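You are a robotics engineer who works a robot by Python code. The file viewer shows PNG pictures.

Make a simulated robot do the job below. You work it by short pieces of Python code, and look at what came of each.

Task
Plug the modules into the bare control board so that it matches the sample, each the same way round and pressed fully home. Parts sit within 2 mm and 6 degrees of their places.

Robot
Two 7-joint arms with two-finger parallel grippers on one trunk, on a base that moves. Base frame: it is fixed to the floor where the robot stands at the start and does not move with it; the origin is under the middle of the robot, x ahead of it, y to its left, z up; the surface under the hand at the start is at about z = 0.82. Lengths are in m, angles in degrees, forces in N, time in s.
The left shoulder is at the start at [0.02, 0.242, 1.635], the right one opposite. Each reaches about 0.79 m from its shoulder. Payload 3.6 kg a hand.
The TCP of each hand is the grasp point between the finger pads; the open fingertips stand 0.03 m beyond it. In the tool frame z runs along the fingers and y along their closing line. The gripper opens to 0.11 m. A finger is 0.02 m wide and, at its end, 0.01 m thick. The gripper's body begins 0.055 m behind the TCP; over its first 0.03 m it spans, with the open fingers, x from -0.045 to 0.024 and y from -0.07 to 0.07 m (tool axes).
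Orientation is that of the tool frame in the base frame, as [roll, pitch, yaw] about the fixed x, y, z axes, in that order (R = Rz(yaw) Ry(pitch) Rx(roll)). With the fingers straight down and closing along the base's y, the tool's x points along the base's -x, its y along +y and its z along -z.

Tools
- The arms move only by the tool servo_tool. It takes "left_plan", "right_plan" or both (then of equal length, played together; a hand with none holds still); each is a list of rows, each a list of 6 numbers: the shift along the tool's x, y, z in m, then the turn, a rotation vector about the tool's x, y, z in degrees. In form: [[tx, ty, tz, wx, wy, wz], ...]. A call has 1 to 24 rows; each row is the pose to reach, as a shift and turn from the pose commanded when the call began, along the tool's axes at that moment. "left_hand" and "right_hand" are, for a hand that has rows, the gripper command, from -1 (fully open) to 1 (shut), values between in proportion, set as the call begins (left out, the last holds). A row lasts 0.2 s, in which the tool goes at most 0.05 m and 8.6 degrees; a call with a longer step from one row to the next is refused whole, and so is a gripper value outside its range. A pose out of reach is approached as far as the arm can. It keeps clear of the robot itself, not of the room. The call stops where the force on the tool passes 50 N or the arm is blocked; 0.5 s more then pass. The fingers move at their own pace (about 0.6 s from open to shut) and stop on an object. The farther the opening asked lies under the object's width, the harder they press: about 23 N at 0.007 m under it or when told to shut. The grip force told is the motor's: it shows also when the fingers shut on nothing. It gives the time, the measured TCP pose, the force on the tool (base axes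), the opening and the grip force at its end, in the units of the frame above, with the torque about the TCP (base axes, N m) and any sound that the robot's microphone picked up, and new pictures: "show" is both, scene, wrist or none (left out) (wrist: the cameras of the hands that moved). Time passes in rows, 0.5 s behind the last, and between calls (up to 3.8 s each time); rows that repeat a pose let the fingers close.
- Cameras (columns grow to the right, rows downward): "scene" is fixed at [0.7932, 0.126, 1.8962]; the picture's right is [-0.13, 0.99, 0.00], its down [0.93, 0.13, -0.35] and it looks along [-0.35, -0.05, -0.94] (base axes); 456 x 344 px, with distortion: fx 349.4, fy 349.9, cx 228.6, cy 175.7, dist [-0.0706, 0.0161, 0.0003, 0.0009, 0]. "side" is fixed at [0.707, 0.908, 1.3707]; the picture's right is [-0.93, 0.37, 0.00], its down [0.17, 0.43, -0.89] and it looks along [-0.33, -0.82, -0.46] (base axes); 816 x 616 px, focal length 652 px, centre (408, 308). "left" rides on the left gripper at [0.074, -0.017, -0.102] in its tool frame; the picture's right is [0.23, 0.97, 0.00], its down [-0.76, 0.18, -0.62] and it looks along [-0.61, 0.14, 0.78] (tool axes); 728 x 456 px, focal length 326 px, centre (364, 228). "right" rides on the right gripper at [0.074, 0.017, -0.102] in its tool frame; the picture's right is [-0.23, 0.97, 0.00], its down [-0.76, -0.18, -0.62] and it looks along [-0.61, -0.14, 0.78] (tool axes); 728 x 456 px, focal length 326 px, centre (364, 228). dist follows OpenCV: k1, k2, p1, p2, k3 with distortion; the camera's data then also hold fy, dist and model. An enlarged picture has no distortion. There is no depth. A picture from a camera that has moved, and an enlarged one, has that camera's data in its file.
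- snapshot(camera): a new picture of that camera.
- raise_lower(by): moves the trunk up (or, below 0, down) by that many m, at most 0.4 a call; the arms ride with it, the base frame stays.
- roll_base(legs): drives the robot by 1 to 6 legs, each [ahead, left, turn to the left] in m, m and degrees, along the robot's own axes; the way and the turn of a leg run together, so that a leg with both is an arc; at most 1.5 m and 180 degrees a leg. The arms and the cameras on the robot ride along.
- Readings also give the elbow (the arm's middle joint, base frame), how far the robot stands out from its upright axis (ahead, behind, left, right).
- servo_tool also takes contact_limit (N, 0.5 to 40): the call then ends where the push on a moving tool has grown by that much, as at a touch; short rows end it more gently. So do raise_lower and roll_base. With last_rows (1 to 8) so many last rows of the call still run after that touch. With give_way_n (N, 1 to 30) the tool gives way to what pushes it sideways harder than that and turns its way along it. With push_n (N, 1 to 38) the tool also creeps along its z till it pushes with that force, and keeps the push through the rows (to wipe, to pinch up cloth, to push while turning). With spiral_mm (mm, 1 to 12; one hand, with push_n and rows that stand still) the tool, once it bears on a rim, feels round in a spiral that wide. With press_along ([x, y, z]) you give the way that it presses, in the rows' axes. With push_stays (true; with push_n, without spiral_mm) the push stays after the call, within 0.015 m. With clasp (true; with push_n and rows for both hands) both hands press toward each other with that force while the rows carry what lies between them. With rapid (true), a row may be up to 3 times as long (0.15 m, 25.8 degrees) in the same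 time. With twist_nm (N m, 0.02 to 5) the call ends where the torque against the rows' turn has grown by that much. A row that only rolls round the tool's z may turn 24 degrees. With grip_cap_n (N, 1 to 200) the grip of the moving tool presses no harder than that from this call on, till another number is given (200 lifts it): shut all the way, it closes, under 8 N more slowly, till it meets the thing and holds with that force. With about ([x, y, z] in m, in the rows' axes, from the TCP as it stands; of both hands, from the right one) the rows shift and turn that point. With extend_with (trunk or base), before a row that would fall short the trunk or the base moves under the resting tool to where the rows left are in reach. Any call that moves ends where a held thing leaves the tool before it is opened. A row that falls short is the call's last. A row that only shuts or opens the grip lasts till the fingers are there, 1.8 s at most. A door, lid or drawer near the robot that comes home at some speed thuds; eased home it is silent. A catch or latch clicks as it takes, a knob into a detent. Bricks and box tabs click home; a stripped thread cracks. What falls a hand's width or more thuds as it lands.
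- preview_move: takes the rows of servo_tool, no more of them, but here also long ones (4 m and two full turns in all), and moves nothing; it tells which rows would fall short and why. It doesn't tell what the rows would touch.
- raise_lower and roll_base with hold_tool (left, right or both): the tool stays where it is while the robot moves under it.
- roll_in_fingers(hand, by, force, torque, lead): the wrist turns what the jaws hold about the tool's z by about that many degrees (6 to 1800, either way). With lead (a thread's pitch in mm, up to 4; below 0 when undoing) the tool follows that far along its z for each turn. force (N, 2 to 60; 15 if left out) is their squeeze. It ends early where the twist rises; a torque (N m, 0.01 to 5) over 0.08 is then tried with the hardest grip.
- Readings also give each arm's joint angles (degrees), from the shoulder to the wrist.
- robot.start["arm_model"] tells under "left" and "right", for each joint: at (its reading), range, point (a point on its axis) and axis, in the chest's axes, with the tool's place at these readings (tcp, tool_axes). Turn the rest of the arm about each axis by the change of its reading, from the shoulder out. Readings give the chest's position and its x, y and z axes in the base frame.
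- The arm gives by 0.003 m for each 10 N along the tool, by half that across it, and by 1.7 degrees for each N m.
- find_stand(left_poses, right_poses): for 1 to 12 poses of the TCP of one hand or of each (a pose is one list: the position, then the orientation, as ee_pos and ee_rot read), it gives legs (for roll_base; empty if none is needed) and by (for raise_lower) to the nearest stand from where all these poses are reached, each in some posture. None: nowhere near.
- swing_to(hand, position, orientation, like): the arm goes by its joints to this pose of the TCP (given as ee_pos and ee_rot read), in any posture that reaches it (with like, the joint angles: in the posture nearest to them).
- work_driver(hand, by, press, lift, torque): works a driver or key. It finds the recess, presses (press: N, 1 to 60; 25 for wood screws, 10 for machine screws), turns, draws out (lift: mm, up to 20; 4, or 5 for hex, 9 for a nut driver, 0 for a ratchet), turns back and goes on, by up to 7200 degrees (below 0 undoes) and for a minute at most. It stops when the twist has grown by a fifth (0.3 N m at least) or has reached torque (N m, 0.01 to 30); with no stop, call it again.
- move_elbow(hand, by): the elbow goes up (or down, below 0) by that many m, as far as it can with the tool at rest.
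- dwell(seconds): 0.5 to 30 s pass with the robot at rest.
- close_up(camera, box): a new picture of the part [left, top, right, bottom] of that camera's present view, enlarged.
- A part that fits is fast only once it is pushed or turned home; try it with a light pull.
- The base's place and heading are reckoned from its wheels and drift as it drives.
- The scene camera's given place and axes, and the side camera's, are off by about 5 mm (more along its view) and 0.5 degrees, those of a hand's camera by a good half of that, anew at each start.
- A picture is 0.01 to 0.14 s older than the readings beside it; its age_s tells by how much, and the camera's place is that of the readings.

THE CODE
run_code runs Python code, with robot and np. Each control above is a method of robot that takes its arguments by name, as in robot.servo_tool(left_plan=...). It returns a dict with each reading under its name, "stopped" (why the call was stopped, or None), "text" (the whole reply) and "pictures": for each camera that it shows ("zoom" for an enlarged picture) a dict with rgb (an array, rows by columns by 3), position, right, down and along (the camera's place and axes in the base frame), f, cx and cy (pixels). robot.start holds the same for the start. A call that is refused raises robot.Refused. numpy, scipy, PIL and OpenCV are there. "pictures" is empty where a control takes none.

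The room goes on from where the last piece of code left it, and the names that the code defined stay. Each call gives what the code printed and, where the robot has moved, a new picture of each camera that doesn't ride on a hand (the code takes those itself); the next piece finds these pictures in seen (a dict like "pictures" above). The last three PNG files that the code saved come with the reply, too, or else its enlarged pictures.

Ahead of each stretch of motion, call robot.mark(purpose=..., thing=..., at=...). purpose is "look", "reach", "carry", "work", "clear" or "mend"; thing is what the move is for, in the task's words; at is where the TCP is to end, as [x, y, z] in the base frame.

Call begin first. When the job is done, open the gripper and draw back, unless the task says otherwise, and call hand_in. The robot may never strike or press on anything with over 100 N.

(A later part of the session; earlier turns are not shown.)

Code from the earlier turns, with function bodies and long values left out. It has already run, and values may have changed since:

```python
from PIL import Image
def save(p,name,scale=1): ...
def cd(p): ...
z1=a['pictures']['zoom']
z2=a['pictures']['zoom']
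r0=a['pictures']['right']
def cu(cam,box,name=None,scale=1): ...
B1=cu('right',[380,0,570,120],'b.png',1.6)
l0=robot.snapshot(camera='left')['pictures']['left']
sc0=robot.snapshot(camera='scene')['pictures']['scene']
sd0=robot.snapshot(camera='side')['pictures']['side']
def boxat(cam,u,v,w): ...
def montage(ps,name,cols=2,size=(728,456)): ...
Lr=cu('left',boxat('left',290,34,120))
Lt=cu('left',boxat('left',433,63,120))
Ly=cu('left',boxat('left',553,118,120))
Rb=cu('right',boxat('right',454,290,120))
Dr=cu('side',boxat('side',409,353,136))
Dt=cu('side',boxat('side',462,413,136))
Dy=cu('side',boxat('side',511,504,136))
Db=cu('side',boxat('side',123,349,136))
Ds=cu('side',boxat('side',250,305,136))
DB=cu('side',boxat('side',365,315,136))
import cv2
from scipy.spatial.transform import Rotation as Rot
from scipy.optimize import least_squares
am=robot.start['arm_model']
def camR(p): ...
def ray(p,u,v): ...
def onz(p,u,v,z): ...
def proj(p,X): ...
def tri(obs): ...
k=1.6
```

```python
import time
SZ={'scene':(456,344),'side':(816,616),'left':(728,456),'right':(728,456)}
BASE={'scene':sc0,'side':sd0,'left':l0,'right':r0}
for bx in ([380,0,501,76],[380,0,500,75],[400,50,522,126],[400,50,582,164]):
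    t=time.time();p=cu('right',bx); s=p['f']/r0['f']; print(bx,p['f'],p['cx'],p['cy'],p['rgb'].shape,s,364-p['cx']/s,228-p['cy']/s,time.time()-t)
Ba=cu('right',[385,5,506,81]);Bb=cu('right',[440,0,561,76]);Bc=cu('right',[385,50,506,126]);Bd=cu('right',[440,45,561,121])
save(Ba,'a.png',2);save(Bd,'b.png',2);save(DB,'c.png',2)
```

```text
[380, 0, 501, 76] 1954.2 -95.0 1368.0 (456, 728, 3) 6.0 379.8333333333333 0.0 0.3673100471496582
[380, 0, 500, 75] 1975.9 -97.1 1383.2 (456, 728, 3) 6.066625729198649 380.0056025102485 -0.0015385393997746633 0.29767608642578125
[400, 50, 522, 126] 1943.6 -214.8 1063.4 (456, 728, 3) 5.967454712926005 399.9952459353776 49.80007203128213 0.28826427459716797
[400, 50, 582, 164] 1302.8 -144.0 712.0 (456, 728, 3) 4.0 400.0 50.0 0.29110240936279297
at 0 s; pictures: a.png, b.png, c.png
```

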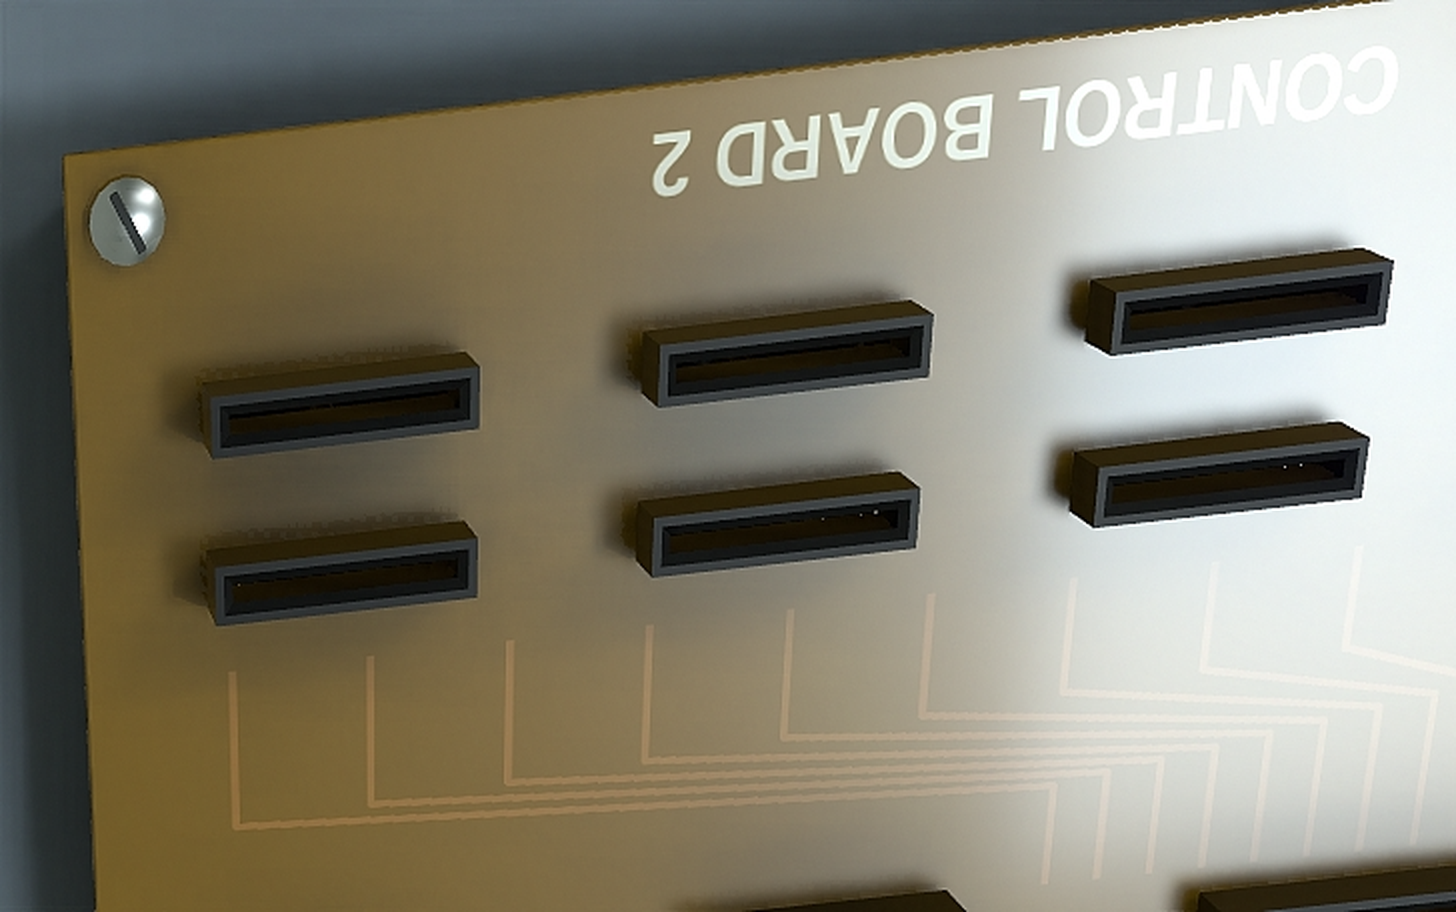

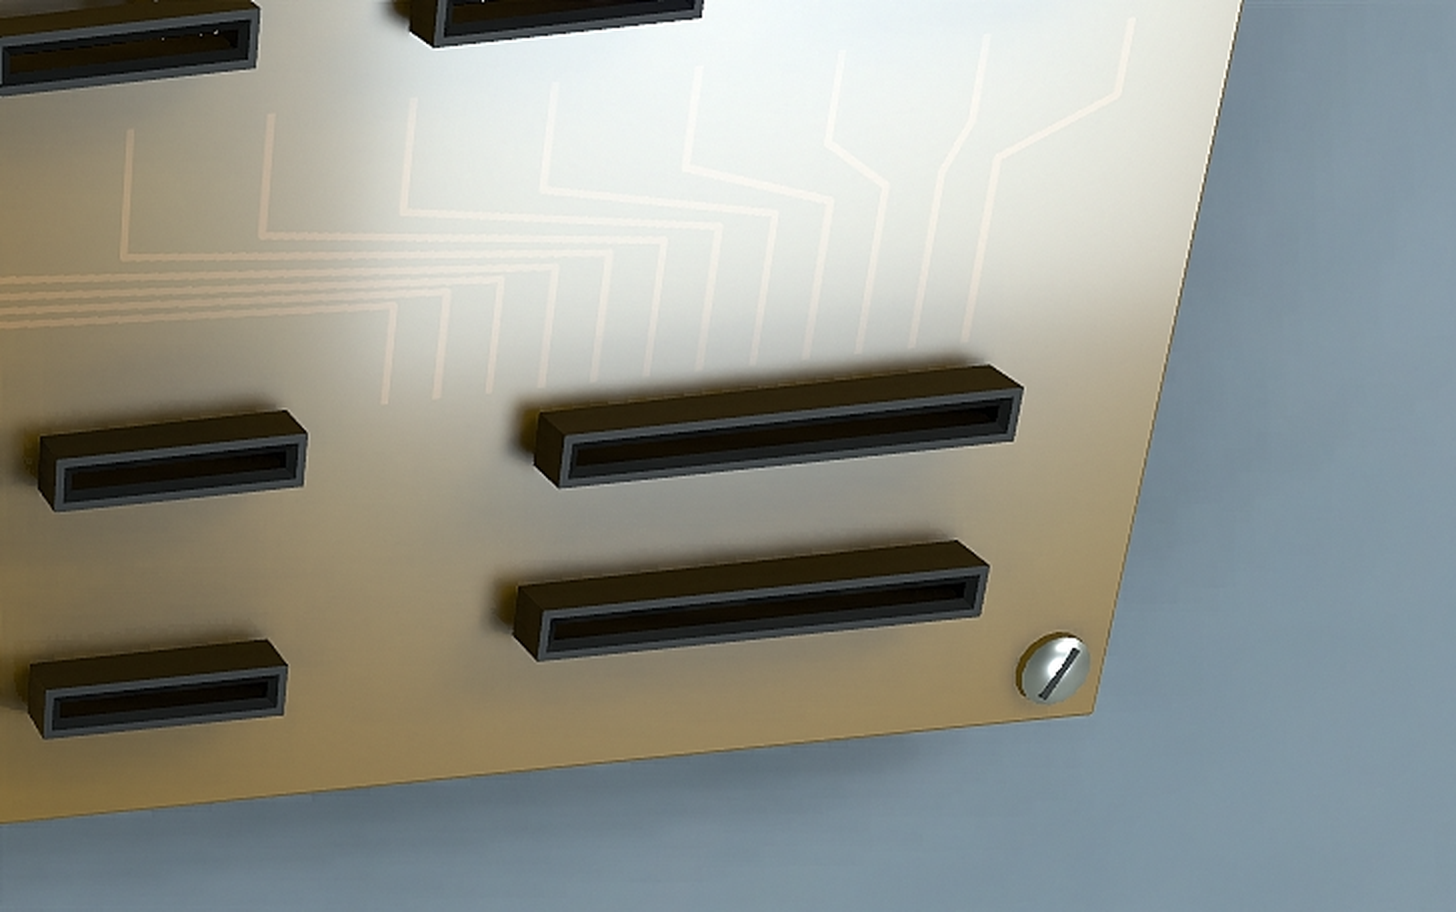

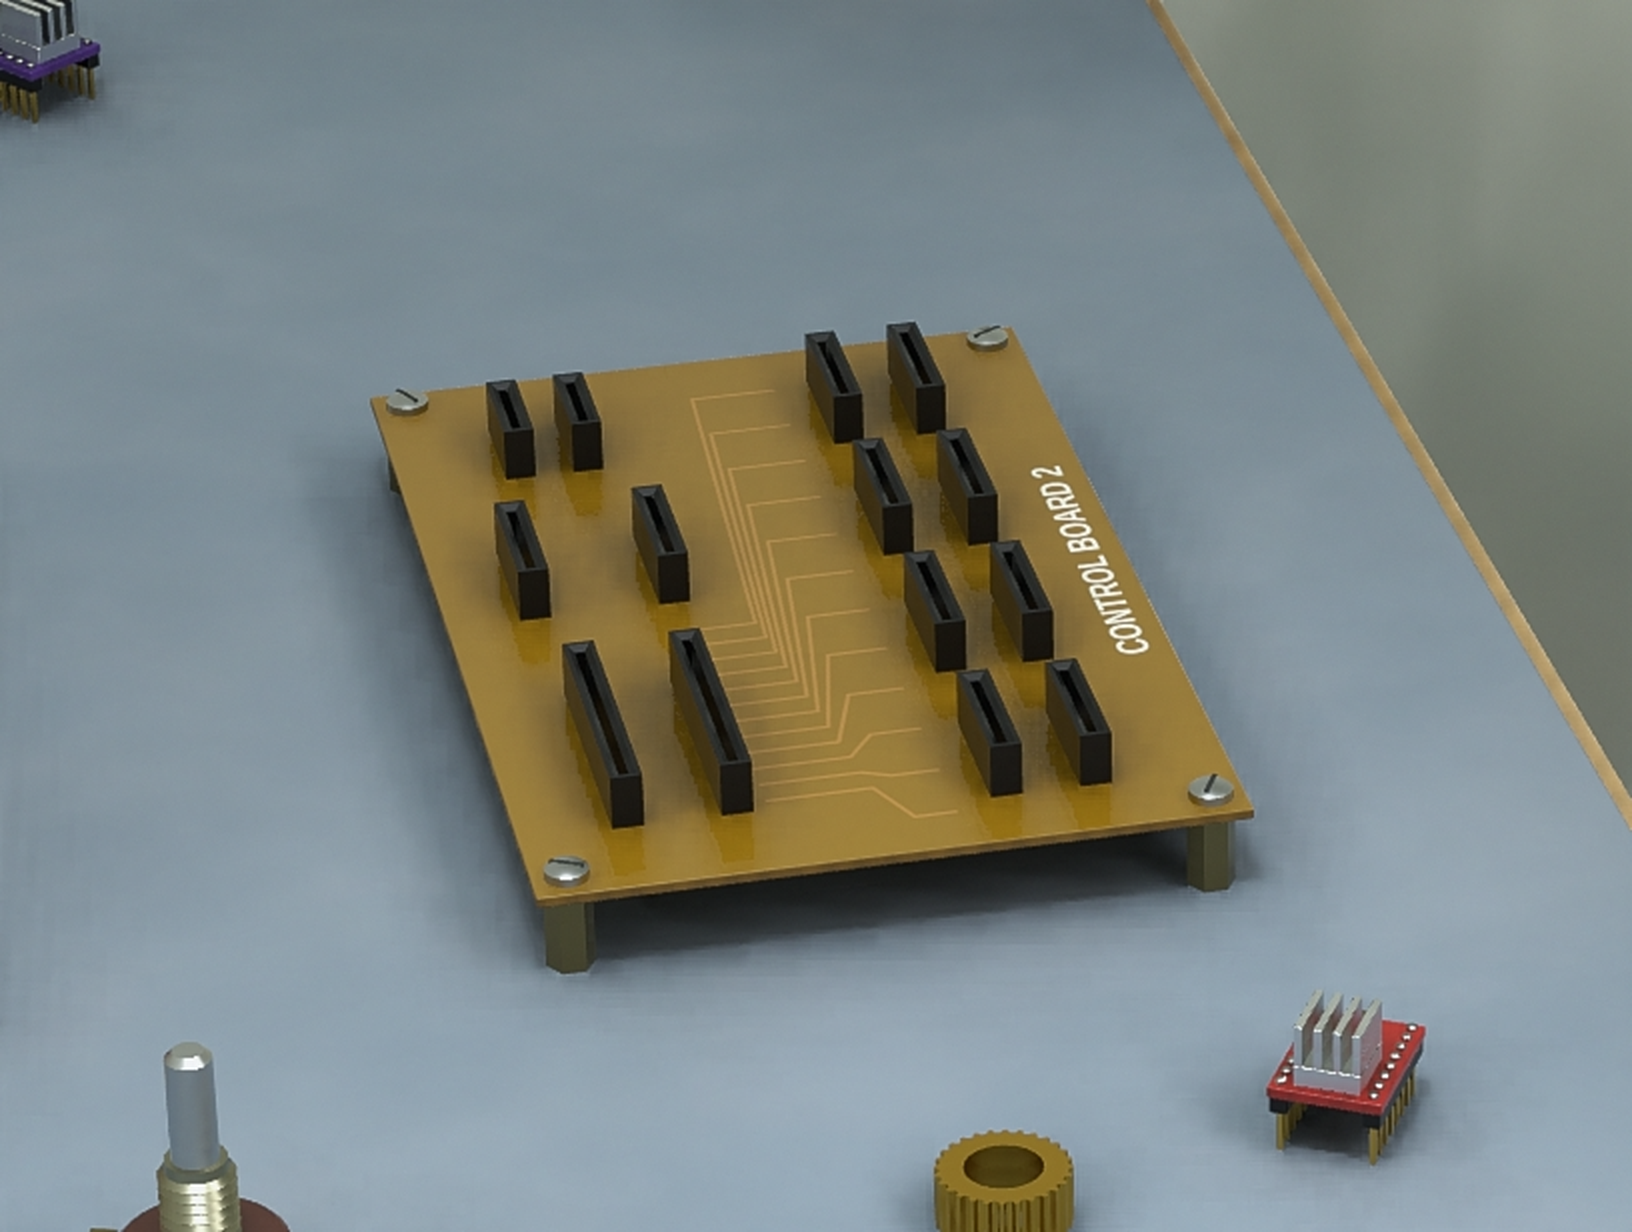

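```python
clicks={ 'teal':[(Ba,2,[(210,396),(479,367),(479,429),(213,459)]),(Ba,2,[(216,566),(477,538),(477,596),(218,626)])],
'green':[(Ba,2,[(660,346),(934,315),(928,376),(658,407)]),(Ba,2,[(653,517),(920,487),(916,547),(651,577)])],
'red':[(Ba,2,[(1117,293),(1393,261),(1386,324),(1111,355)]),(Ba,2,[(1098,468),(1369,437),(1362,497),(1093,527)])],
'purple':[(B1,1.6,[(833,155),(977,137),(971,166),(828,183)]),(B1,1.6,[(817,244),(958,227),(953,255),(812,272)])],
'yellow':[(B1,1.6,[(174,560),(270,550),(270,574),(175,585)]),(B1,1.6,[(176,617),(269,607),(269,631),(176,641)])],
'display':[(Bd,2,[(56,459),(307,433),(304,486),(54,511)]),(Bd,2,[(46,690),(287,664),(284,714),(44,739)])],
'blue':[(Bd,2,[(565,435),(1023,387),(1013,440),(559,488)]),(Bd,2,[(543,610),(989,565),(980,616),(538,661)])]}
for zt in (0.842,):
    cs=[onz(Ba,63/2,156/2,zt-0.0085),onz(Bd,1092/2,712/2,zt-0.0085),onz(B1,93/1.6,717/1.6,zt-0.0085)]
    c=(cs[0]+cs[1])/2; u=cs[1]-cs[2]; print(c,np.linalg.norm(u),np.linalg.norm(cs[0]-cs[2]),np.degrees(np.arctan2(u[1],u[0]))); u/=np.linalg.norm(u); b=np.cross([0,0,1],u)
    for n,L in clicks.items():
        out=[]
        for p,s,pts in L:
            P=np.array([onz(p,x/s,y/s,zt) for x,y in pts])-c
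            Q=np.stack([P@u,P@b],1)*1000
            out.append(Q.mean(0)); print(n,Q.mean(0),(Q[1,0]+Q[2,0]-Q[0,0]-Q[3,0])/2,(Q[0,1]+Q[1,1]-Q[2,1]-Q[3,1])/2)
        print('   ',(out[0]+out[1])/2,out[0]-out[1])
print([onz(DB,x/2,y/2,0.8335) for x,y in [(371,399),(1012,327),(1253,810),(537,899)]])
# column
for v,(ul,ur) in {190:(555,630),230:(540,640),330:(511,639),460:(497,638),560:(493,648)}.items():
    o,d=ray(sd0,(ul+ur)/2,v); t=(0-o[1])/d[1]; X=o+t*d; print(v,X,'r',np.linalg.norm(np.cross(X-o,ray(sd0,ul,v)[1])))
print([onz(sc0,x/3,y/3,0.82) for x,y in [(335,381),(700,466),(1000,542),(1360,628)]],[onz(sd0,x/1.5,y/1.5,0.82) for x,y in [(577,373),(730,638),(893,920)]])
A=cu('side',[430,330,800,610],'a.png')
```

```text
[ 0.4119 -0.0483  0.8335] 0.1585731587620305 0.10135210135051782 82.71890579719513
teal [-57.0299  30.8156] 22.527478865325648 4.658376761991271
teal [-56.9607  17.9564] 22.42252507496753 4.607868560168334
    [-56.9953  24.386 ] [-0.0692 12.8592]
green [-19.4265  30.8365] 22.580506314446026 4.467545658240283
green [-19.4539  17.9991] 22.6188292662641 4.617733217873025
    [-19.4402  24.4178] [ 0.0274 12.8374]
red [18.213  30.8707] 22.541647130770933 4.523606584623847
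red [18.1644 17.9965] 22.635619133251996 4.521057820410436
    [18.1887 24.4336] [ 0.0486 12.8743]
purple [55.708  30.8047] 22.810023838625128 4.000965115130414
purple [55.5234 17.9672] 22.970630929761736 4.133370023095037
    [55.6157 24.386 ] [ 0.1846 12.8375]
yellow [-54.9598 -22.2616] 17.43668742956686 4.351560555186763
yellow [-54.9361 -32.4994] 17.27635951834073 4.403160380243417
    [-54.9479 -27.3805] [-0.0237 10.2378]
display [-12.2624 -17.089 ] 22.634295246046964 4.57426593684856
display [-12.1967 -37.7616] 22.501202846316232 4.6252691966003034
    [-12.2296 -27.4253] [-0.0657 20.6726]
blue [ 42.6605 -19.6387] 40.57981567647907 4.563937285546684
blue [ 42.7066 -35.1489] 40.60333903576871 4.63836429524865
    [ 42.6835 -27.3938] [-0.0461 15.5102]
[array([ 0.4437, -0.1411,  0.8335]), array([ 0.3441, -0.1281,  0.8335]), array([0.3648, 0.0278, 0.8335]), array([0.4641, 0.0143, 0.8335])]
190 [-0.007   0.      1.0245] r 0.06420077146698398
230 [-0.0134  0.      0.9491] r 0.08874994913954236
330 [-0.0104  0.      0.7418] r 0.12367415126241903
460 [-0.038   0.      0.4061] r 0.15437398104509623
560 [-0.0916  0.      0.0709] r 0.19036752600633625
[array([ 0.2687, -0.3593,  0.82  ]), array([0.3193, 0.0776, 0.82  ]), array([0.3646, 0.4154, 0.82  ]), array([0.4108, 0.8129, 0.82  ])] [array([ 0.2562, -0.3509,  0.82  ]), array([0.3431, 0.2893, 0.82  ]), array([0.3833, 0.586 , 0.82  ])]
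at 0 s; pictures: a.png
```

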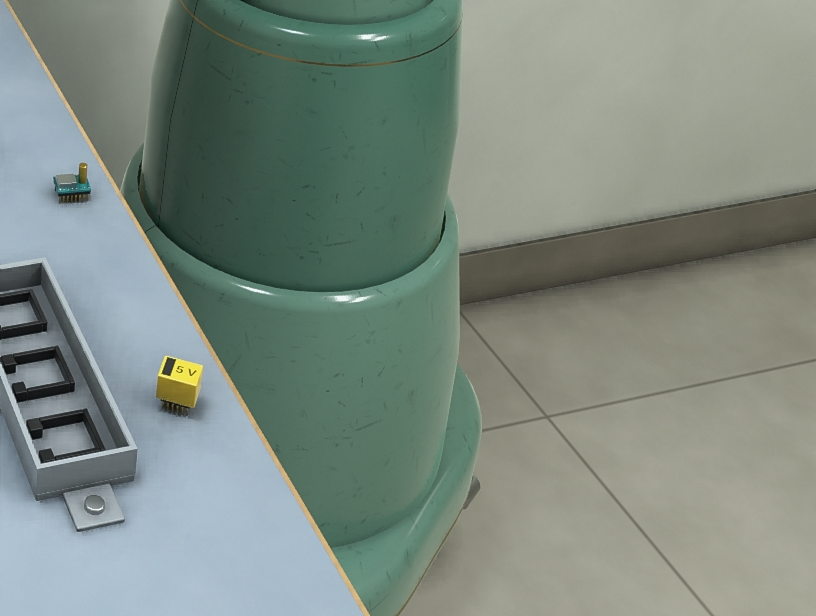

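```python
print('right wall foot',[onz(sd0,x/1.5,y/1.5,0.0) for x,y in [(960,700),(1223,657)]],[onz(sc0,x/3,y/3,0.0) for x,y in [(545,420),(570,340)]])
print('back wall?',onz(sd0,133/1.5,413/1.5,0.82),onz(sd0,0,765/1.5,0.82))
print('sign top',tri([(sd0,232/1.5,371/1.5),(sc0,739/3,823/3)]),tri([(sd0,181/1.5,762/1.5),(sc0,1292/3,944/3)]))
print('sample top',tri([(Ds,119,119),(z1,46,240)]),tri([(Ds,641,596),(z1,381,145)]), tri([(Ds,354,105),(z1,117,144)]))
def Rz(a): return Rot.from_euler('z',a,degrees=True).as_matrix()
R0=np.diag([-1.,1,-1])
def Rpsi(psi): return Rz(psi)@R0
def pose(x,y,z,psi): return [x,y,z,180,0,(psi+180+180)%360-180]
print(Rot.from_euler('xyz',pose(0,0,0,0)[3:],degrees=True).as_matrix())
def fs(**k):
    r=robot.find_stand(**k); print(r['text'])
fs(right_poses=[pose(0.799,-0.091,0.86,-15)])
fs(right_poses=[pose(0.799,-0.091,0.86,-15),pose(0.445,-0.01,0.88,-97.4)])
fs(right_poses=[pose(0.469,-0.297,0.86,130),pose(0.52,-0.306,0.86,85),pose(0.53,-0.249,0.86,-50),pose(0.395,0.01,0.88,82.6),pose(0.437,-0.06,0.88,82.6)])
fs(left_poses=[pose(0.395,0.44,0.86,-43),pose(0.372,0.265,0.86,-194),pose(0.38,0.09,0.86,-128),pose(0.38,-0.1,0.88,-97.4),pose(0.432,-0.105,0.88,-97.4)])
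```

```text
right wall foot [array([-0.5422, -0.2724,  0.    ]), array([-1.169 , -0.1697,  0.    ])] [array([-0.1   , -0.2817,  0.    ]), array([-0.2887, -0.2641,  0.    ])]
back wall? [ 0.8584 -0.4417  0.82  ] [0.9336 0.2195 0.82  ]
sign top (array([0.7195, 0.1564, 1.0863]), [np.float64(2.2), np.float64(2.2)]) (array([0.7578, 0.5741, 1.0835]), [np.float64(0.5), np.float64(0.5)])
sample top (array([ 0.6589, -0.1774,  0.9008]), [np.float64(4.3), np.float64(4.3)]) (array([0.5551, 0.0146, 0.8258]), [np.float64(3.0), np.float64(3.0)]) (array([ 0.5953, -0.1442,  0.9087]), [np.float64(3.1), np.float64(3.1)])
[[-1. -0. -0.]
 [-0.  1.  0.]
 [ 0.  0. -1.]]
legs: [[0.15, 0.0, 0.0], [0.0, 0.0, 30.0]]
by: -0.5
legs: [[0.15, -0.075, 0.0], [0.0, 0.0, 30.0]]
by: -0.5
legs: []
by: -0.5
legs: []
by: -0.5
at 0 s; pictures: scene, side
```

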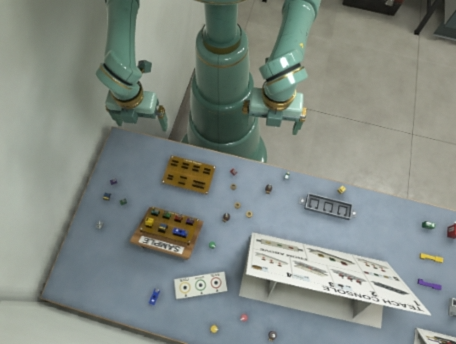

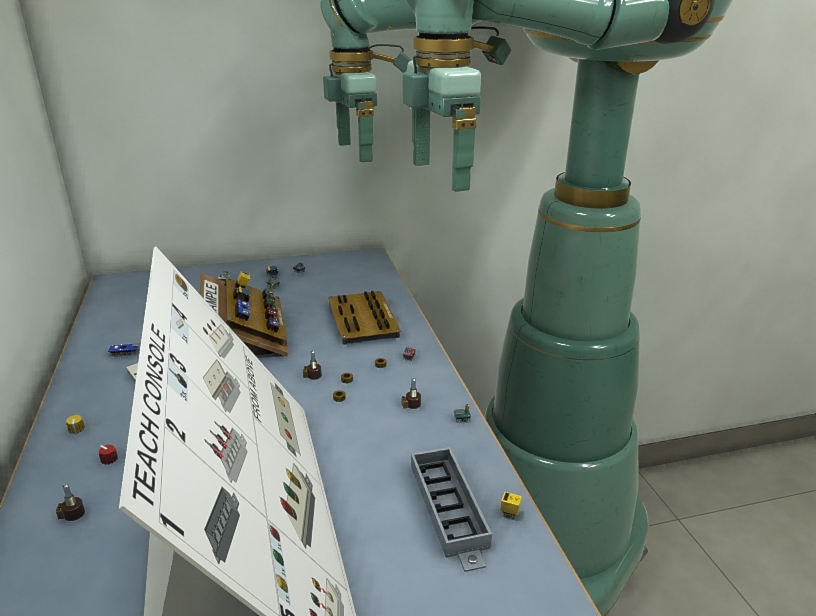

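```python
W1=cu('scene',[130,60,250,150]); W2=cu('side',[60,150,420,420])
montage([cv2.resize(W1['rgb'],(816,616)),W2],'a.png',size=(816,616))
print([onz(A,x,y,0.0) for x,y in [(461,302),(816,241)]])
def fk(side,q):
    m=am[side]; T=np.eye(4); pts=[]
    for i in range(7):
        p=np.array(m['point'][i]); a=np.array(m['axis'][i]); a=a/np.linalg.norm(a)
        pts.append(T[:3,:3]@p+T[:3,3])
        R=cv2.Rodrigues(a*np.radians(q[i]-m['at'][i]))[0]; M=np.eye(4); M[:3,:3]=R; M[:3,3]=p-R@p; T=T@M
    return T[:3,:3]@np.array(m['tcp'])+T[:3,3],T[:3,:3]@np.array(m['tool_axes']).T,np.array(pts)
def swivel(side,pts):
    s,e,w=pts[1],pts[3],pts[5]; n=(w-s)/np.linalg.norm(w-s); d=np.array([0,0,-1.]);d-=n*(d@n);d/=np.linalg.norm(d); o=np.cross(n,d)*(1 if side=='left' else -1)
    return np.degrees(np.arctan2((e-s)@o,(e-s)@d))
def ik(side,P,psi,stand,sw=0,q0=None):
    x,y,h,cz=stand; Rb=Rz(h); c=np.array([x,y,cz]); Pl=Rb.T@(np.array(P)-c); Rl=Rb.T@Rpsi(psi)
    q=np.array(am[side]['at'] if q0 is None else q0,float)
    if q0 is None: q[6]+=(psi-h)*(1 if side=='left' else -1)
    def f(q):
        p,R,pts=fk(side,q); return np.r_[(p-Pl)*1000,np.degrees(cv2.Rodrigues(R@Rl.T)[0].ravel())*3,0.3*(swivel(side,pts)-sw)]
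    s=least_squares(f,q); p,R,pts=fk(side,s.x)
    return s.x.round(0),round(np.abs(s.fun).max(),1),(Rb@pts[3]+c).round(3)
for s in ('left','right'): print(swivel(s,fk(s,am[s]['at'])[2]))
tasks=[('right','purple',(0.469,-0.297),-49),('right','purple',(0.469,-0.297),41),('right','purpleS',(0.395,0.01),-97),('right','purpleS',(0.395,0.01),-7),('right','disp',(0.52,-0.306),-95),('right','dispS',(0.437,-0.063),-97),('right','green',(0.53,-0.249),-50),('right','greenS',(0.386,-0.064),83),
('right','red',(0.378,0.09),52),('right','redS',(0.39,-0.027),83),('left','red',(0.378,0.09),-128),('left','teal',(0.368,0.263),-194),('left','tealS',(0.381,-0.10),-97),('left','yel',(0.39,0.437),-43),('left','yelS',(0.432,-0.105),-97)]
for stand in [(0,0,0,1.25),(0.07,0.09,-7.4,1.27)]:
    print(stand)
    for s,n,xy,psi in tasks: print(s,n,psi,*ik(s,(*xy,0.89),psi,stand,10))
r=robot.preview_move(right_plan=[[-0.08,-0.1,0.05,0,0,50]]); print(r)
```

```text
[array([-0.5378, -0.2712,  0.    ]), array([-1.1168, -0.1823,  0.    ])]
-3.7020022447018777
-1.2589076072129364
(0, 0, 0, 1.25)
right purple -49 [  29.   10.   -1.   84.   71. -149.  110.] 0.0 [ 0.193 -0.294  0.994]
right purple 41 [  29.   10.   -1.   84.   71. -149.   20.] 0.0 [ 0.193 -0.294  0.994]
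right purpleS -97 [  28.  -10.  -37.   85.   71. -149.  199.] 0.0 [ 0.184 -0.169  0.994]
right purpleS -7 [  28.  -10.  -37.   85.   71. -149.  109.] 0.0 [ 0.184 -0.169  0.994]
right disp -95 [  39.   10.   -3.   67.   60. -134.  143.] 0.0 [ 0.235 -0.294  1.029]
right dispS -97 [  30.   -5.  -28.   84.   70. -148.  188.] 0.0 [ 0.196 -0.2    0.995]
right green -50 [  41.    6.   -8.   65.   58. -132.  104.] 0.0 [ 0.245 -0.268  1.034]
right greenS 83 [  23.   -3.  -31.   97.   82. -162.   24.] 0.0 [ 0.162 -0.212  0.973]
right red 52 [  32.  -19.  -44.   73.   63. -139.   50.] 0.0 [ 0.19  -0.121  1.017]
right redS 83 [  25.   -6.  -34.   91.   77. -155.   22.] 0.0 [ 0.173 -0.192  0.982]
left red -128 [  20.   -0.  -28.  102.   89. -168.  -17.] 0.0 [0.15  0.227 0.966]
left teal -194 [  12.   14.   -7.  111.  107. -180.  -91.] 2.0 [0.109 0.314 0.959]
left tealS -97 [  33.  -21.  -44.   70.   61. -136.    4.] 0.0 [0.193 0.113 1.023]
left yel -43 [  18.   17.   19.   94.   79. -158.    7.] 0.0 [0.136 0.342 0.978]
left yelS -97 [  43.  -25.  -37.   52.   52. -123.  -10.] 0.0 [0.223 0.095 1.063]
(0.07, 0.09, -7.4, 1.27)
right purple -49 [  23.   12.    4.   87.   68. -145.   95.] 0.0 [ 0.197 -0.235  1.002]
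right purple 41 [  23.   12.    4.   87.   68. -145.    5.] 0.0 [ 0.197 -0.235  1.002]
right purpleS -97 [  16.   -2.  -39.  103.   79. -158.  200.] 0.0 [ 0.17  -0.14   0.978]
right purpleS -7 [  16.   -2.  -39.  103.   79. -158.  110.] 0.0 [ 0.17  -0.14   0.978]
right disp -95 [  34.   12.    1.   71.   59. -133.  132.] 0.0 [ 0.242 -0.241  1.032]
right dispS -97 [  19.    1.  -27.   99.   76. -155.  185.] 0.0 [ 0.182 -0.16   0.983]
right green -50 [  34.    8.   -5.   73.   60. -134.   95.] 0.0 [ 0.247 -0.218  1.029]
right greenS 83 [  11.    4.  -28.  111.   85. -165.   17.] 0.0 [ 0.141 -0.171  0.969]
right red 52 [  19.   -8.  -49.   96.   74. -152.   57.] 0.0 [ 0.183 -0.102  0.987]
right redS 83 [  14.    2.  -34.  107.   82. -162.   19.] 0.0 [ 0.155 -0.157  0.972]
left red -128 [  13.    0.  -41.  108.   83. -163.   -3.] 0.0 [0.209 0.299 0.971]
left teal -194 [  -5.   10.  -13.  127.  100. -180.  -78.] 0.3 [0.129 0.375 0.961]
left tealS -97 [  30.  -25.  -51.   66.   56. -129.   14.] 0.0 [0.253 0.157 1.043]
left yel -43 [  -4.    7.   24.  121.   97. -177.   33.] 0.0 [0.133 0.378 0.961]
left yelS -97 [  38.  -28.  -44.   52.   50. -120.    2.] 0.0 [0.278 0.14  1.074]
{'stopped': None, 'text': 'every row is in reach', 'every row is in reach': '', 'pictures': {}}
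at 0 s; pictures: scene, side, a.png
```

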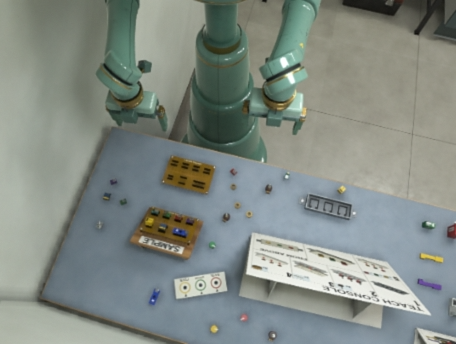

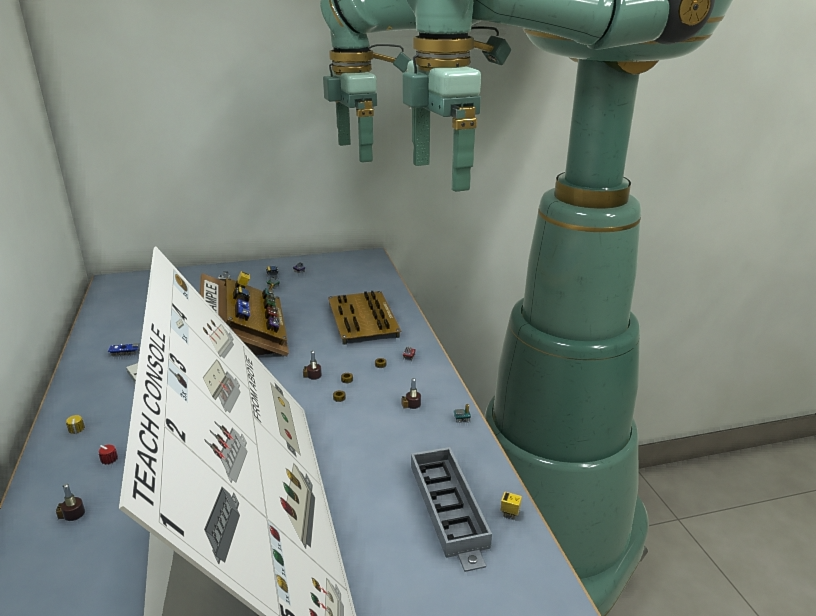

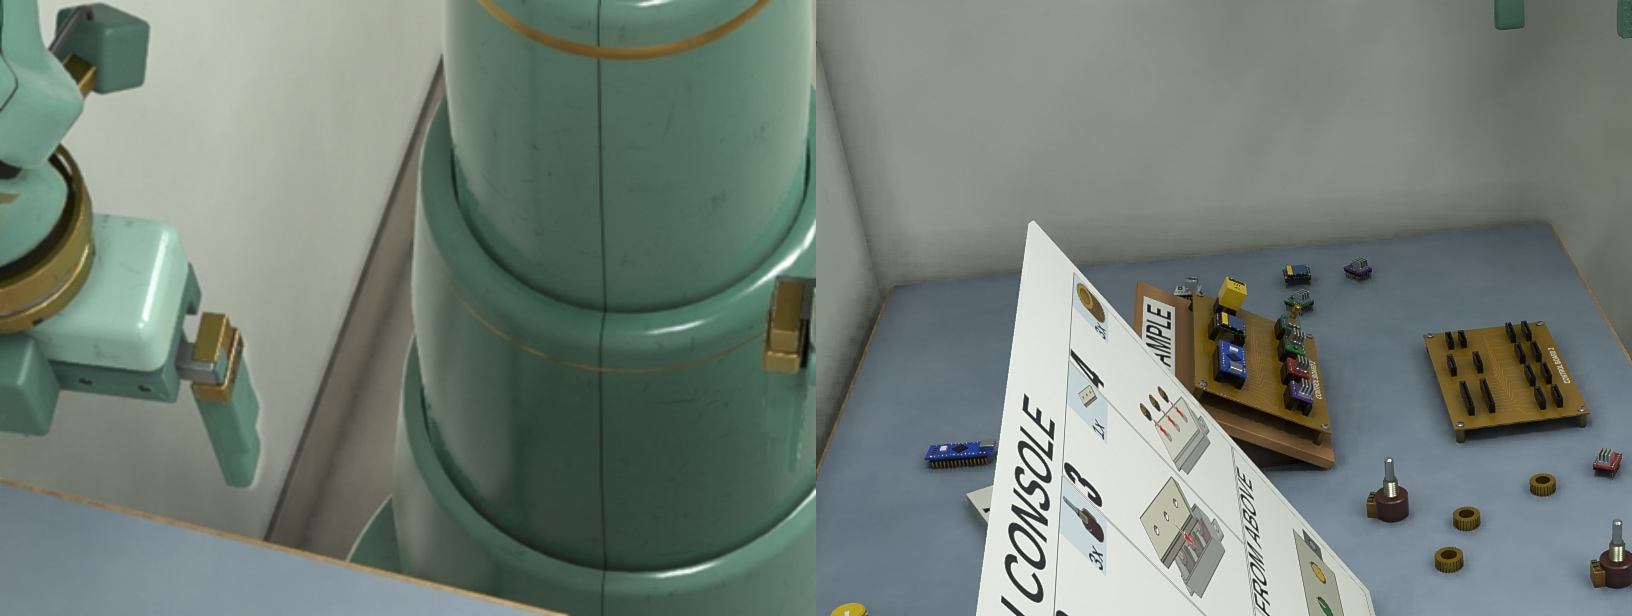

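```python
for z in (0.05,0.1,0.15,0.2):
    print(z,[onz(A,x,y,z)[:2].round(3) for x,y in [(458,367),(480,420),(478,470),(440,545),(402,612)]],[onz(W1,x*W1['rgb'].shape[1]/816,y*W1['rgb'].shape[0]/616,z)[:2].round(3) for x,y in [(350,558),(390,495)]])
tasks=[('purple',(0.469,-0.297),-49),('purpleS',(0.395,0.01),-97),('disp',(0.52,-0.306),-95),('dispS',(0.437,-0.063),-97),('green',(0.53,-0.249),-50),('greenS',(0.386,-0.064),83),
('red',(0.378,0.09),52),('redS',(0.39,-0.027),83),('teal',(0.368,0.263),-14),('tealS',(0.381,-0.10),83),('yel',(0.39,0.437),137),('yelS',(0.432,-0.105),83),('blueS',(0.445,-0.01),-97)]
for stand in [(0.01,0.215,33,1.365)]:
    print(stand)
    for n,xy,psi in tasks:
        print(n,psi,*ik('right',(*xy,0.856 if n[-1]!='S' else 0.875),psi,stand,0),'|',*ik('right',(*xy,0.93),psi,stand,20))
a=cu('left',[500,0,728,160]); b=cu('left',[330,0,560,140]); c=cu('side',[560,470,700,616]); d=cu('side',[400,0,760,270])
montage([a,b,c,d],'a.png',size=(816,616))
```

```text
0.05 [array([-0.408, -0.13 ]), array([-0.373, -0.047]), array([-0.318,  0.015]), array([-0.207,  0.085]), array([-0.114,  0.139])] [array([-0.064, -0.273]), array([-0.13, -0.25])]
0.1 [array([-0.365, -0.091]), array([-0.332, -0.011]), array([-0.279,  0.048]), array([-0.173,  0.116]), array([-0.083,  0.168])] [array([-0.041, -0.263]), array([-0.105, -0.24 ])]
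0.15 [array([-0.323, -0.052]), array([-0.291,  0.025]), array([-0.24 ,  0.082]), array([-0.138,  0.147]), array([-0.052,  0.197])] [array([-0.017, -0.252]), array([-0.08 , -0.229])]
0.2 [array([-0.281, -0.013]), array([-0.25 ,  0.061]), array([-0.201,  0.116]), array([-0.103,  0.178]), array([-0.021,  0.226])] [array([ 0.006, -0.241]), array([-0.055, -0.219])]
(0.01, 0.215, 33, 1.365)
purple -49 [   5.   25.   78.   60.   32. -104.   36.] 0.0 [ 0.27  -0.093  1.096] | [  -7.   28.   67.   76.   60. -123.   58.] 0.0 [ 0.232 -0.132  1.103]
purpleS -97 [ -12.   -9.   35.  112.   41. -121.  135.] 0.0 [0.106 0.026 1.056] | [ -19.    7.   24.  122.   65. -135.  163.] 0.0 [ 0.119 -0.06   1.065]
disp -95 [ 11.  36.  72.  40.  28. -93.  80.] 0.0 [ 0.317 -0.121  1.136] | [  -1.   37.   61.   61.   56. -114.  101.] 0.0 [ 0.279 -0.146  1.131]
dispS -97 [  -3.   -4.   50.  103.   42. -122.  122.] 0.0 [0.161 0.022 1.052] | [ -13.    9.   39.  113.   67. -136.  149.] 0.0 [ 0.153 -0.059  1.063]
green -50 [  11.   27.   66.   54.   31. -101.   45.] 0.0 [ 0.302 -0.082  1.107] | [  -0.   31.   55.   71.   59. -120.   67.] 0.0 [ 0.27  -0.123  1.111]
greenS 83 [  -8.  -11.   53.  111.   41. -121.  -62.] 0.0 [0.116 0.039 1.055] | [ -20.    2.   41.  121.   65. -136.  -34.] 0.0 [ 0.102 -0.046  1.065]
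red 52 [ -16.   -4.   15.  110.   38. -115.    3.] 0.0 [0.101 0.006 1.058] | [ -17.   13.    5.  123.   64. -135.   34.] 0.0 [ 0.143 -0.071  1.067]
redS 83 [ -11.  -10.   44.  112.   41. -121.  -54.] 0.0 [0.107 0.034 1.056] | [ -20.    4.   33.  122.   65. -135.  -26.] 0.0 [ 0.107 -0.053  1.065]
teal -14 [   0.   -0.  -16.   94.   39. -116.  101.] 0.0 [0.177 0.045 1.053] | [   7.   14.  -29.  107.   67. -136.  131.] 0.0 [0.246 0.007 1.065]
tealS 83 [  -6.  -10.   61.  110.   42. -121.  -70.] 0.0 [0.128 0.04  1.054] | [ -19.    0.   49.  119.   66. -136.  -42.] 0.0 [ 0.103 -0.042  1.064]
yel 137 [ 30. -15. -24.  48.  30. -97. -47.] 0.0 [0.253 0.193 1.12 ] | [  34.   -5.  -40.   66.   57. -118.  -26.] 0.0 [0.292 0.165 1.12 ]
yelS 83 [  -2.   -2.   58.  101.   42. -122.  -66.] 0.0 [0.17  0.017 1.052] | [ -13.    8.   47.  111.   67. -136.  -39.] 0.0 [ 0.152 -0.061  1.063]
blueS -97 [  -4.   -3.   39.  104.   42. -122.  132.] 0.0 [0.158 0.023 1.052] | [ -12.   11.   28.  113.   67. -136.  160.] 0.0 [ 0.165 -0.058  1.063]
at 0 s; pictures: a.png
```

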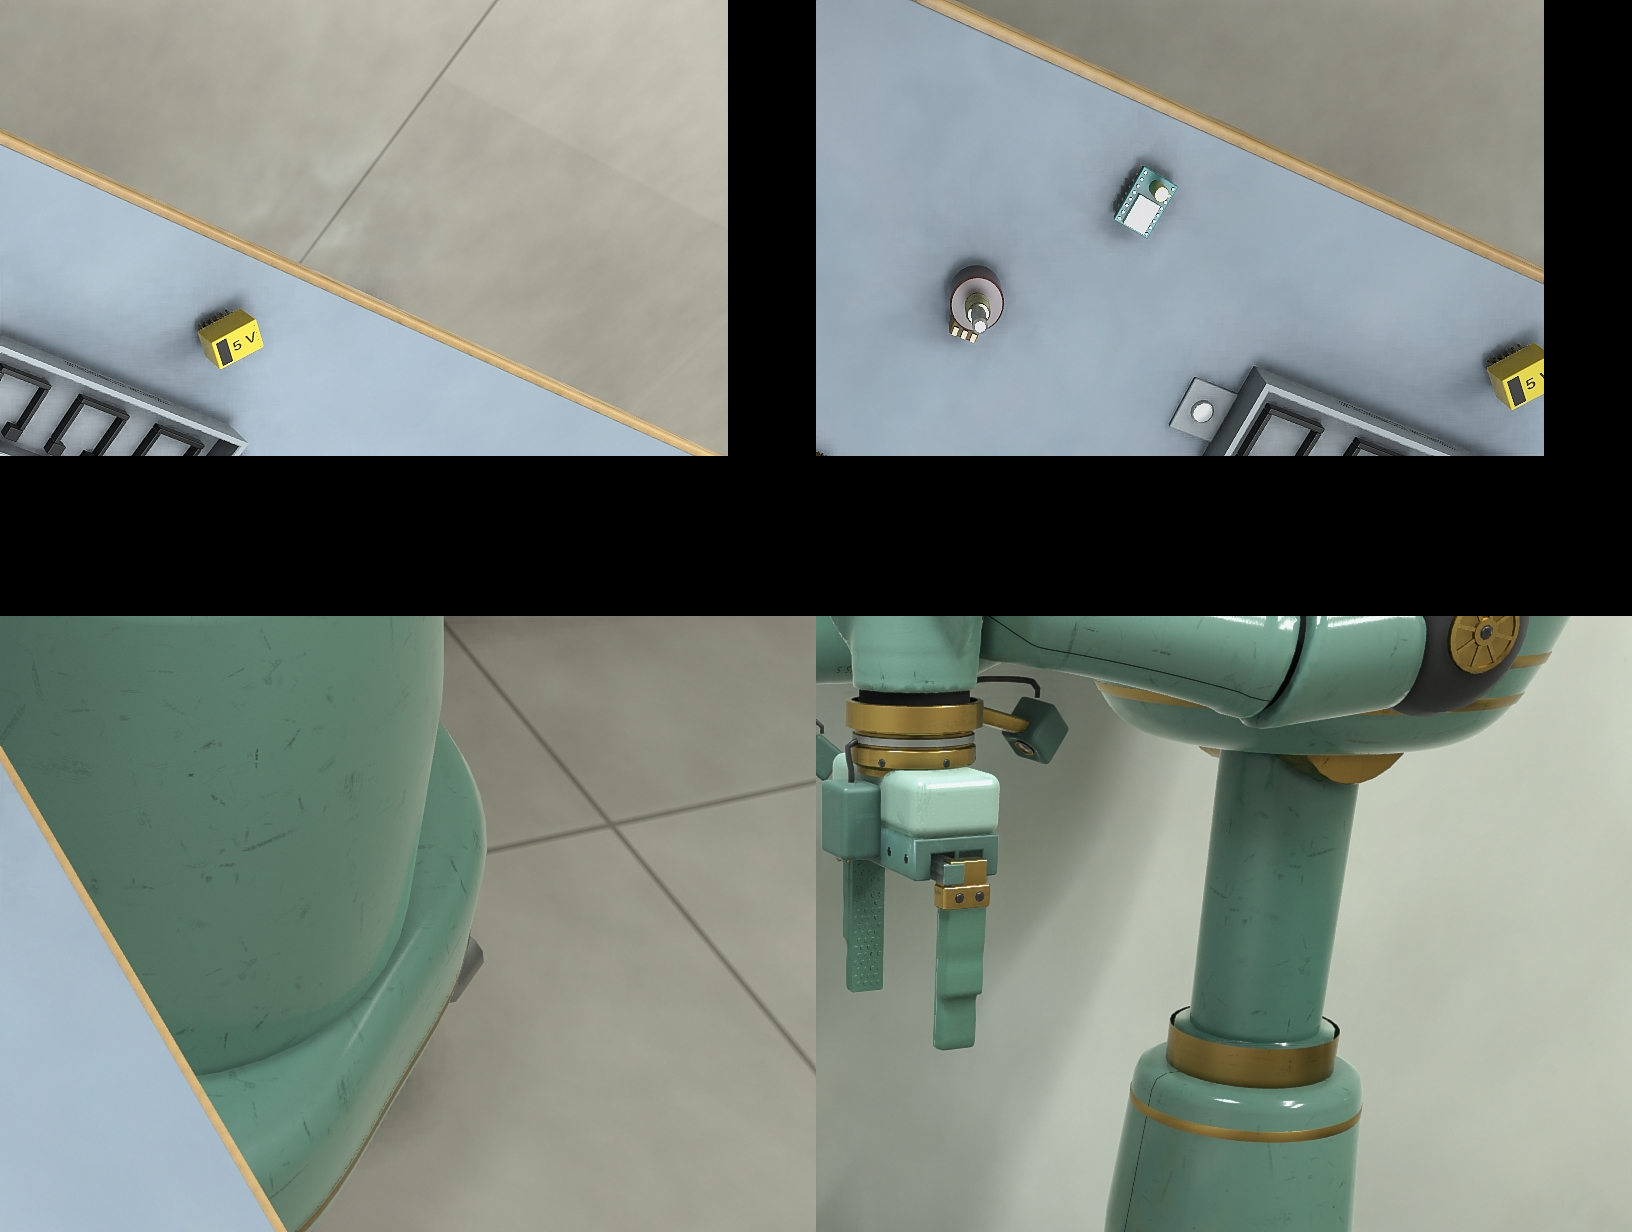

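```python
def big(cam,box,z=6):
    """stitched enlargement of box (source px) at zoom z"""
    W,H=SZ[cam]; w,h=int(W/z),int(H/z); l,t,r,b=[int(round(x)) for x in box]
    l=max(l,0);t=max(t,0);r=min(r,W);b=min(b,H)
    nx=max(1,int(np.ceil((r-l-4)/(w-4)))); ny=max(1,int(np.ceil((b-t-4)/(h-4))))
    xs=np.linspace(l,r-w,nx) if nx>1 else [(l+r-w)/2]; ys=np.linspace(t,b-h,ny) if ny>1 else [(t+b-h)/2]
    p0=BASE[cam]; f=p0['f']*z; cx=(p0['cx']-l)*z; cy=(p0['cy']-t)*z; OW,OH=int((r-l)*z),int((b-t)*z)
    acc=np.zeros((OH,OW,3),np.float32); ws=np.zeros((OH,OW),np.float32)
    for y in ys:
        for x in xs:
            x=int(np.clip(round(x),0,W-w));y=int(np.clip(round(y),0,H-h))
            p=cu(cam,[x,y,x+w,y+h]); s=f/p['f']
            M=np.array([[s,0,cx-0.5-s*(p['cx']-0.5)],[0,s,cy-0.5-s*(p['cy']-0.5)]])
            hh,ww=p['rgb'].shape[:2]; wt=np.minimum.outer(np.minimum(np.arange(hh),np.arange(hh)[::-1]),np.minimum(np.arange(ww),np.arange(ww)[::-1])).astype(np.float32)+0.1
            wi=cv2.warpAffine(wt,M,(OW,OH)); acc+=cv2.warpAffine(np.asarray(p['rgb'],np.float32),M,(OW,OH),flags=cv2.INTER_CUBIC,borderMode=cv2.BORDER_REPLICATE)*wi[...,None]; ws+=wi
    q={k:p[k] for k in('position','right','down','along')}; q.update(f=f,cx=cx,cy=cy,rgb=np.clip(acc/np.maximum(ws,1e-6)[...,None],0,255).astype(np.uint8),cam=cam)
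    q['tcp']=np.array(last['right_ee_pos']); q['Rt']=Rot.from_euler('xyz',last['right_ee_rot'],degrees=True).as_matrix(); q['w']=last['right_gripper_width']
    return q
last=robot.start
F0a=big('right',[170,180,280,270]);F0b=big('right',[490,125,600,215])
montage([F0a,F0b],'a.png',size=(660,540))
B0=big('right',[380,0,560,125]); S0=big('right',[390,170,530,270])
SB0=big('side',[320,280,420,365]); SS0=big('side',[190,255,310,365]); CB0=big('scene',[155,148,225,200])
save(B0,'b.png')
Rt=F0a['Rt']; print(Rt.T@(F0a['position']-F0a['tcp']),Rt.T@camR(F0a))
for F,s in((F0a,-1),(F0b,1)):
    print(proj(F,[F['tcp']+Rt@np.array([x,s*y,0.03]) for x,y in[(0.01,0.055),(-0.01,0.055),(0.01,0.065)]]))
```

```text
[ 0.0742  0.0179 -0.1039] [[-0.2259 -0.7629 -0.6058]
 [ 0.9742 -0.1767 -0.1407]
 [ 0.0003 -0.6219  0.7831]]
[[447.3933  16.2823]
 [552.8039 215.589 ]
 [331.3883  40.9629]]
[[-41.0114  41.7034]
 [-39.908  285.9845]
 [105.16    10.6047]]
at 0 s; pictures: a.png, b.png
```

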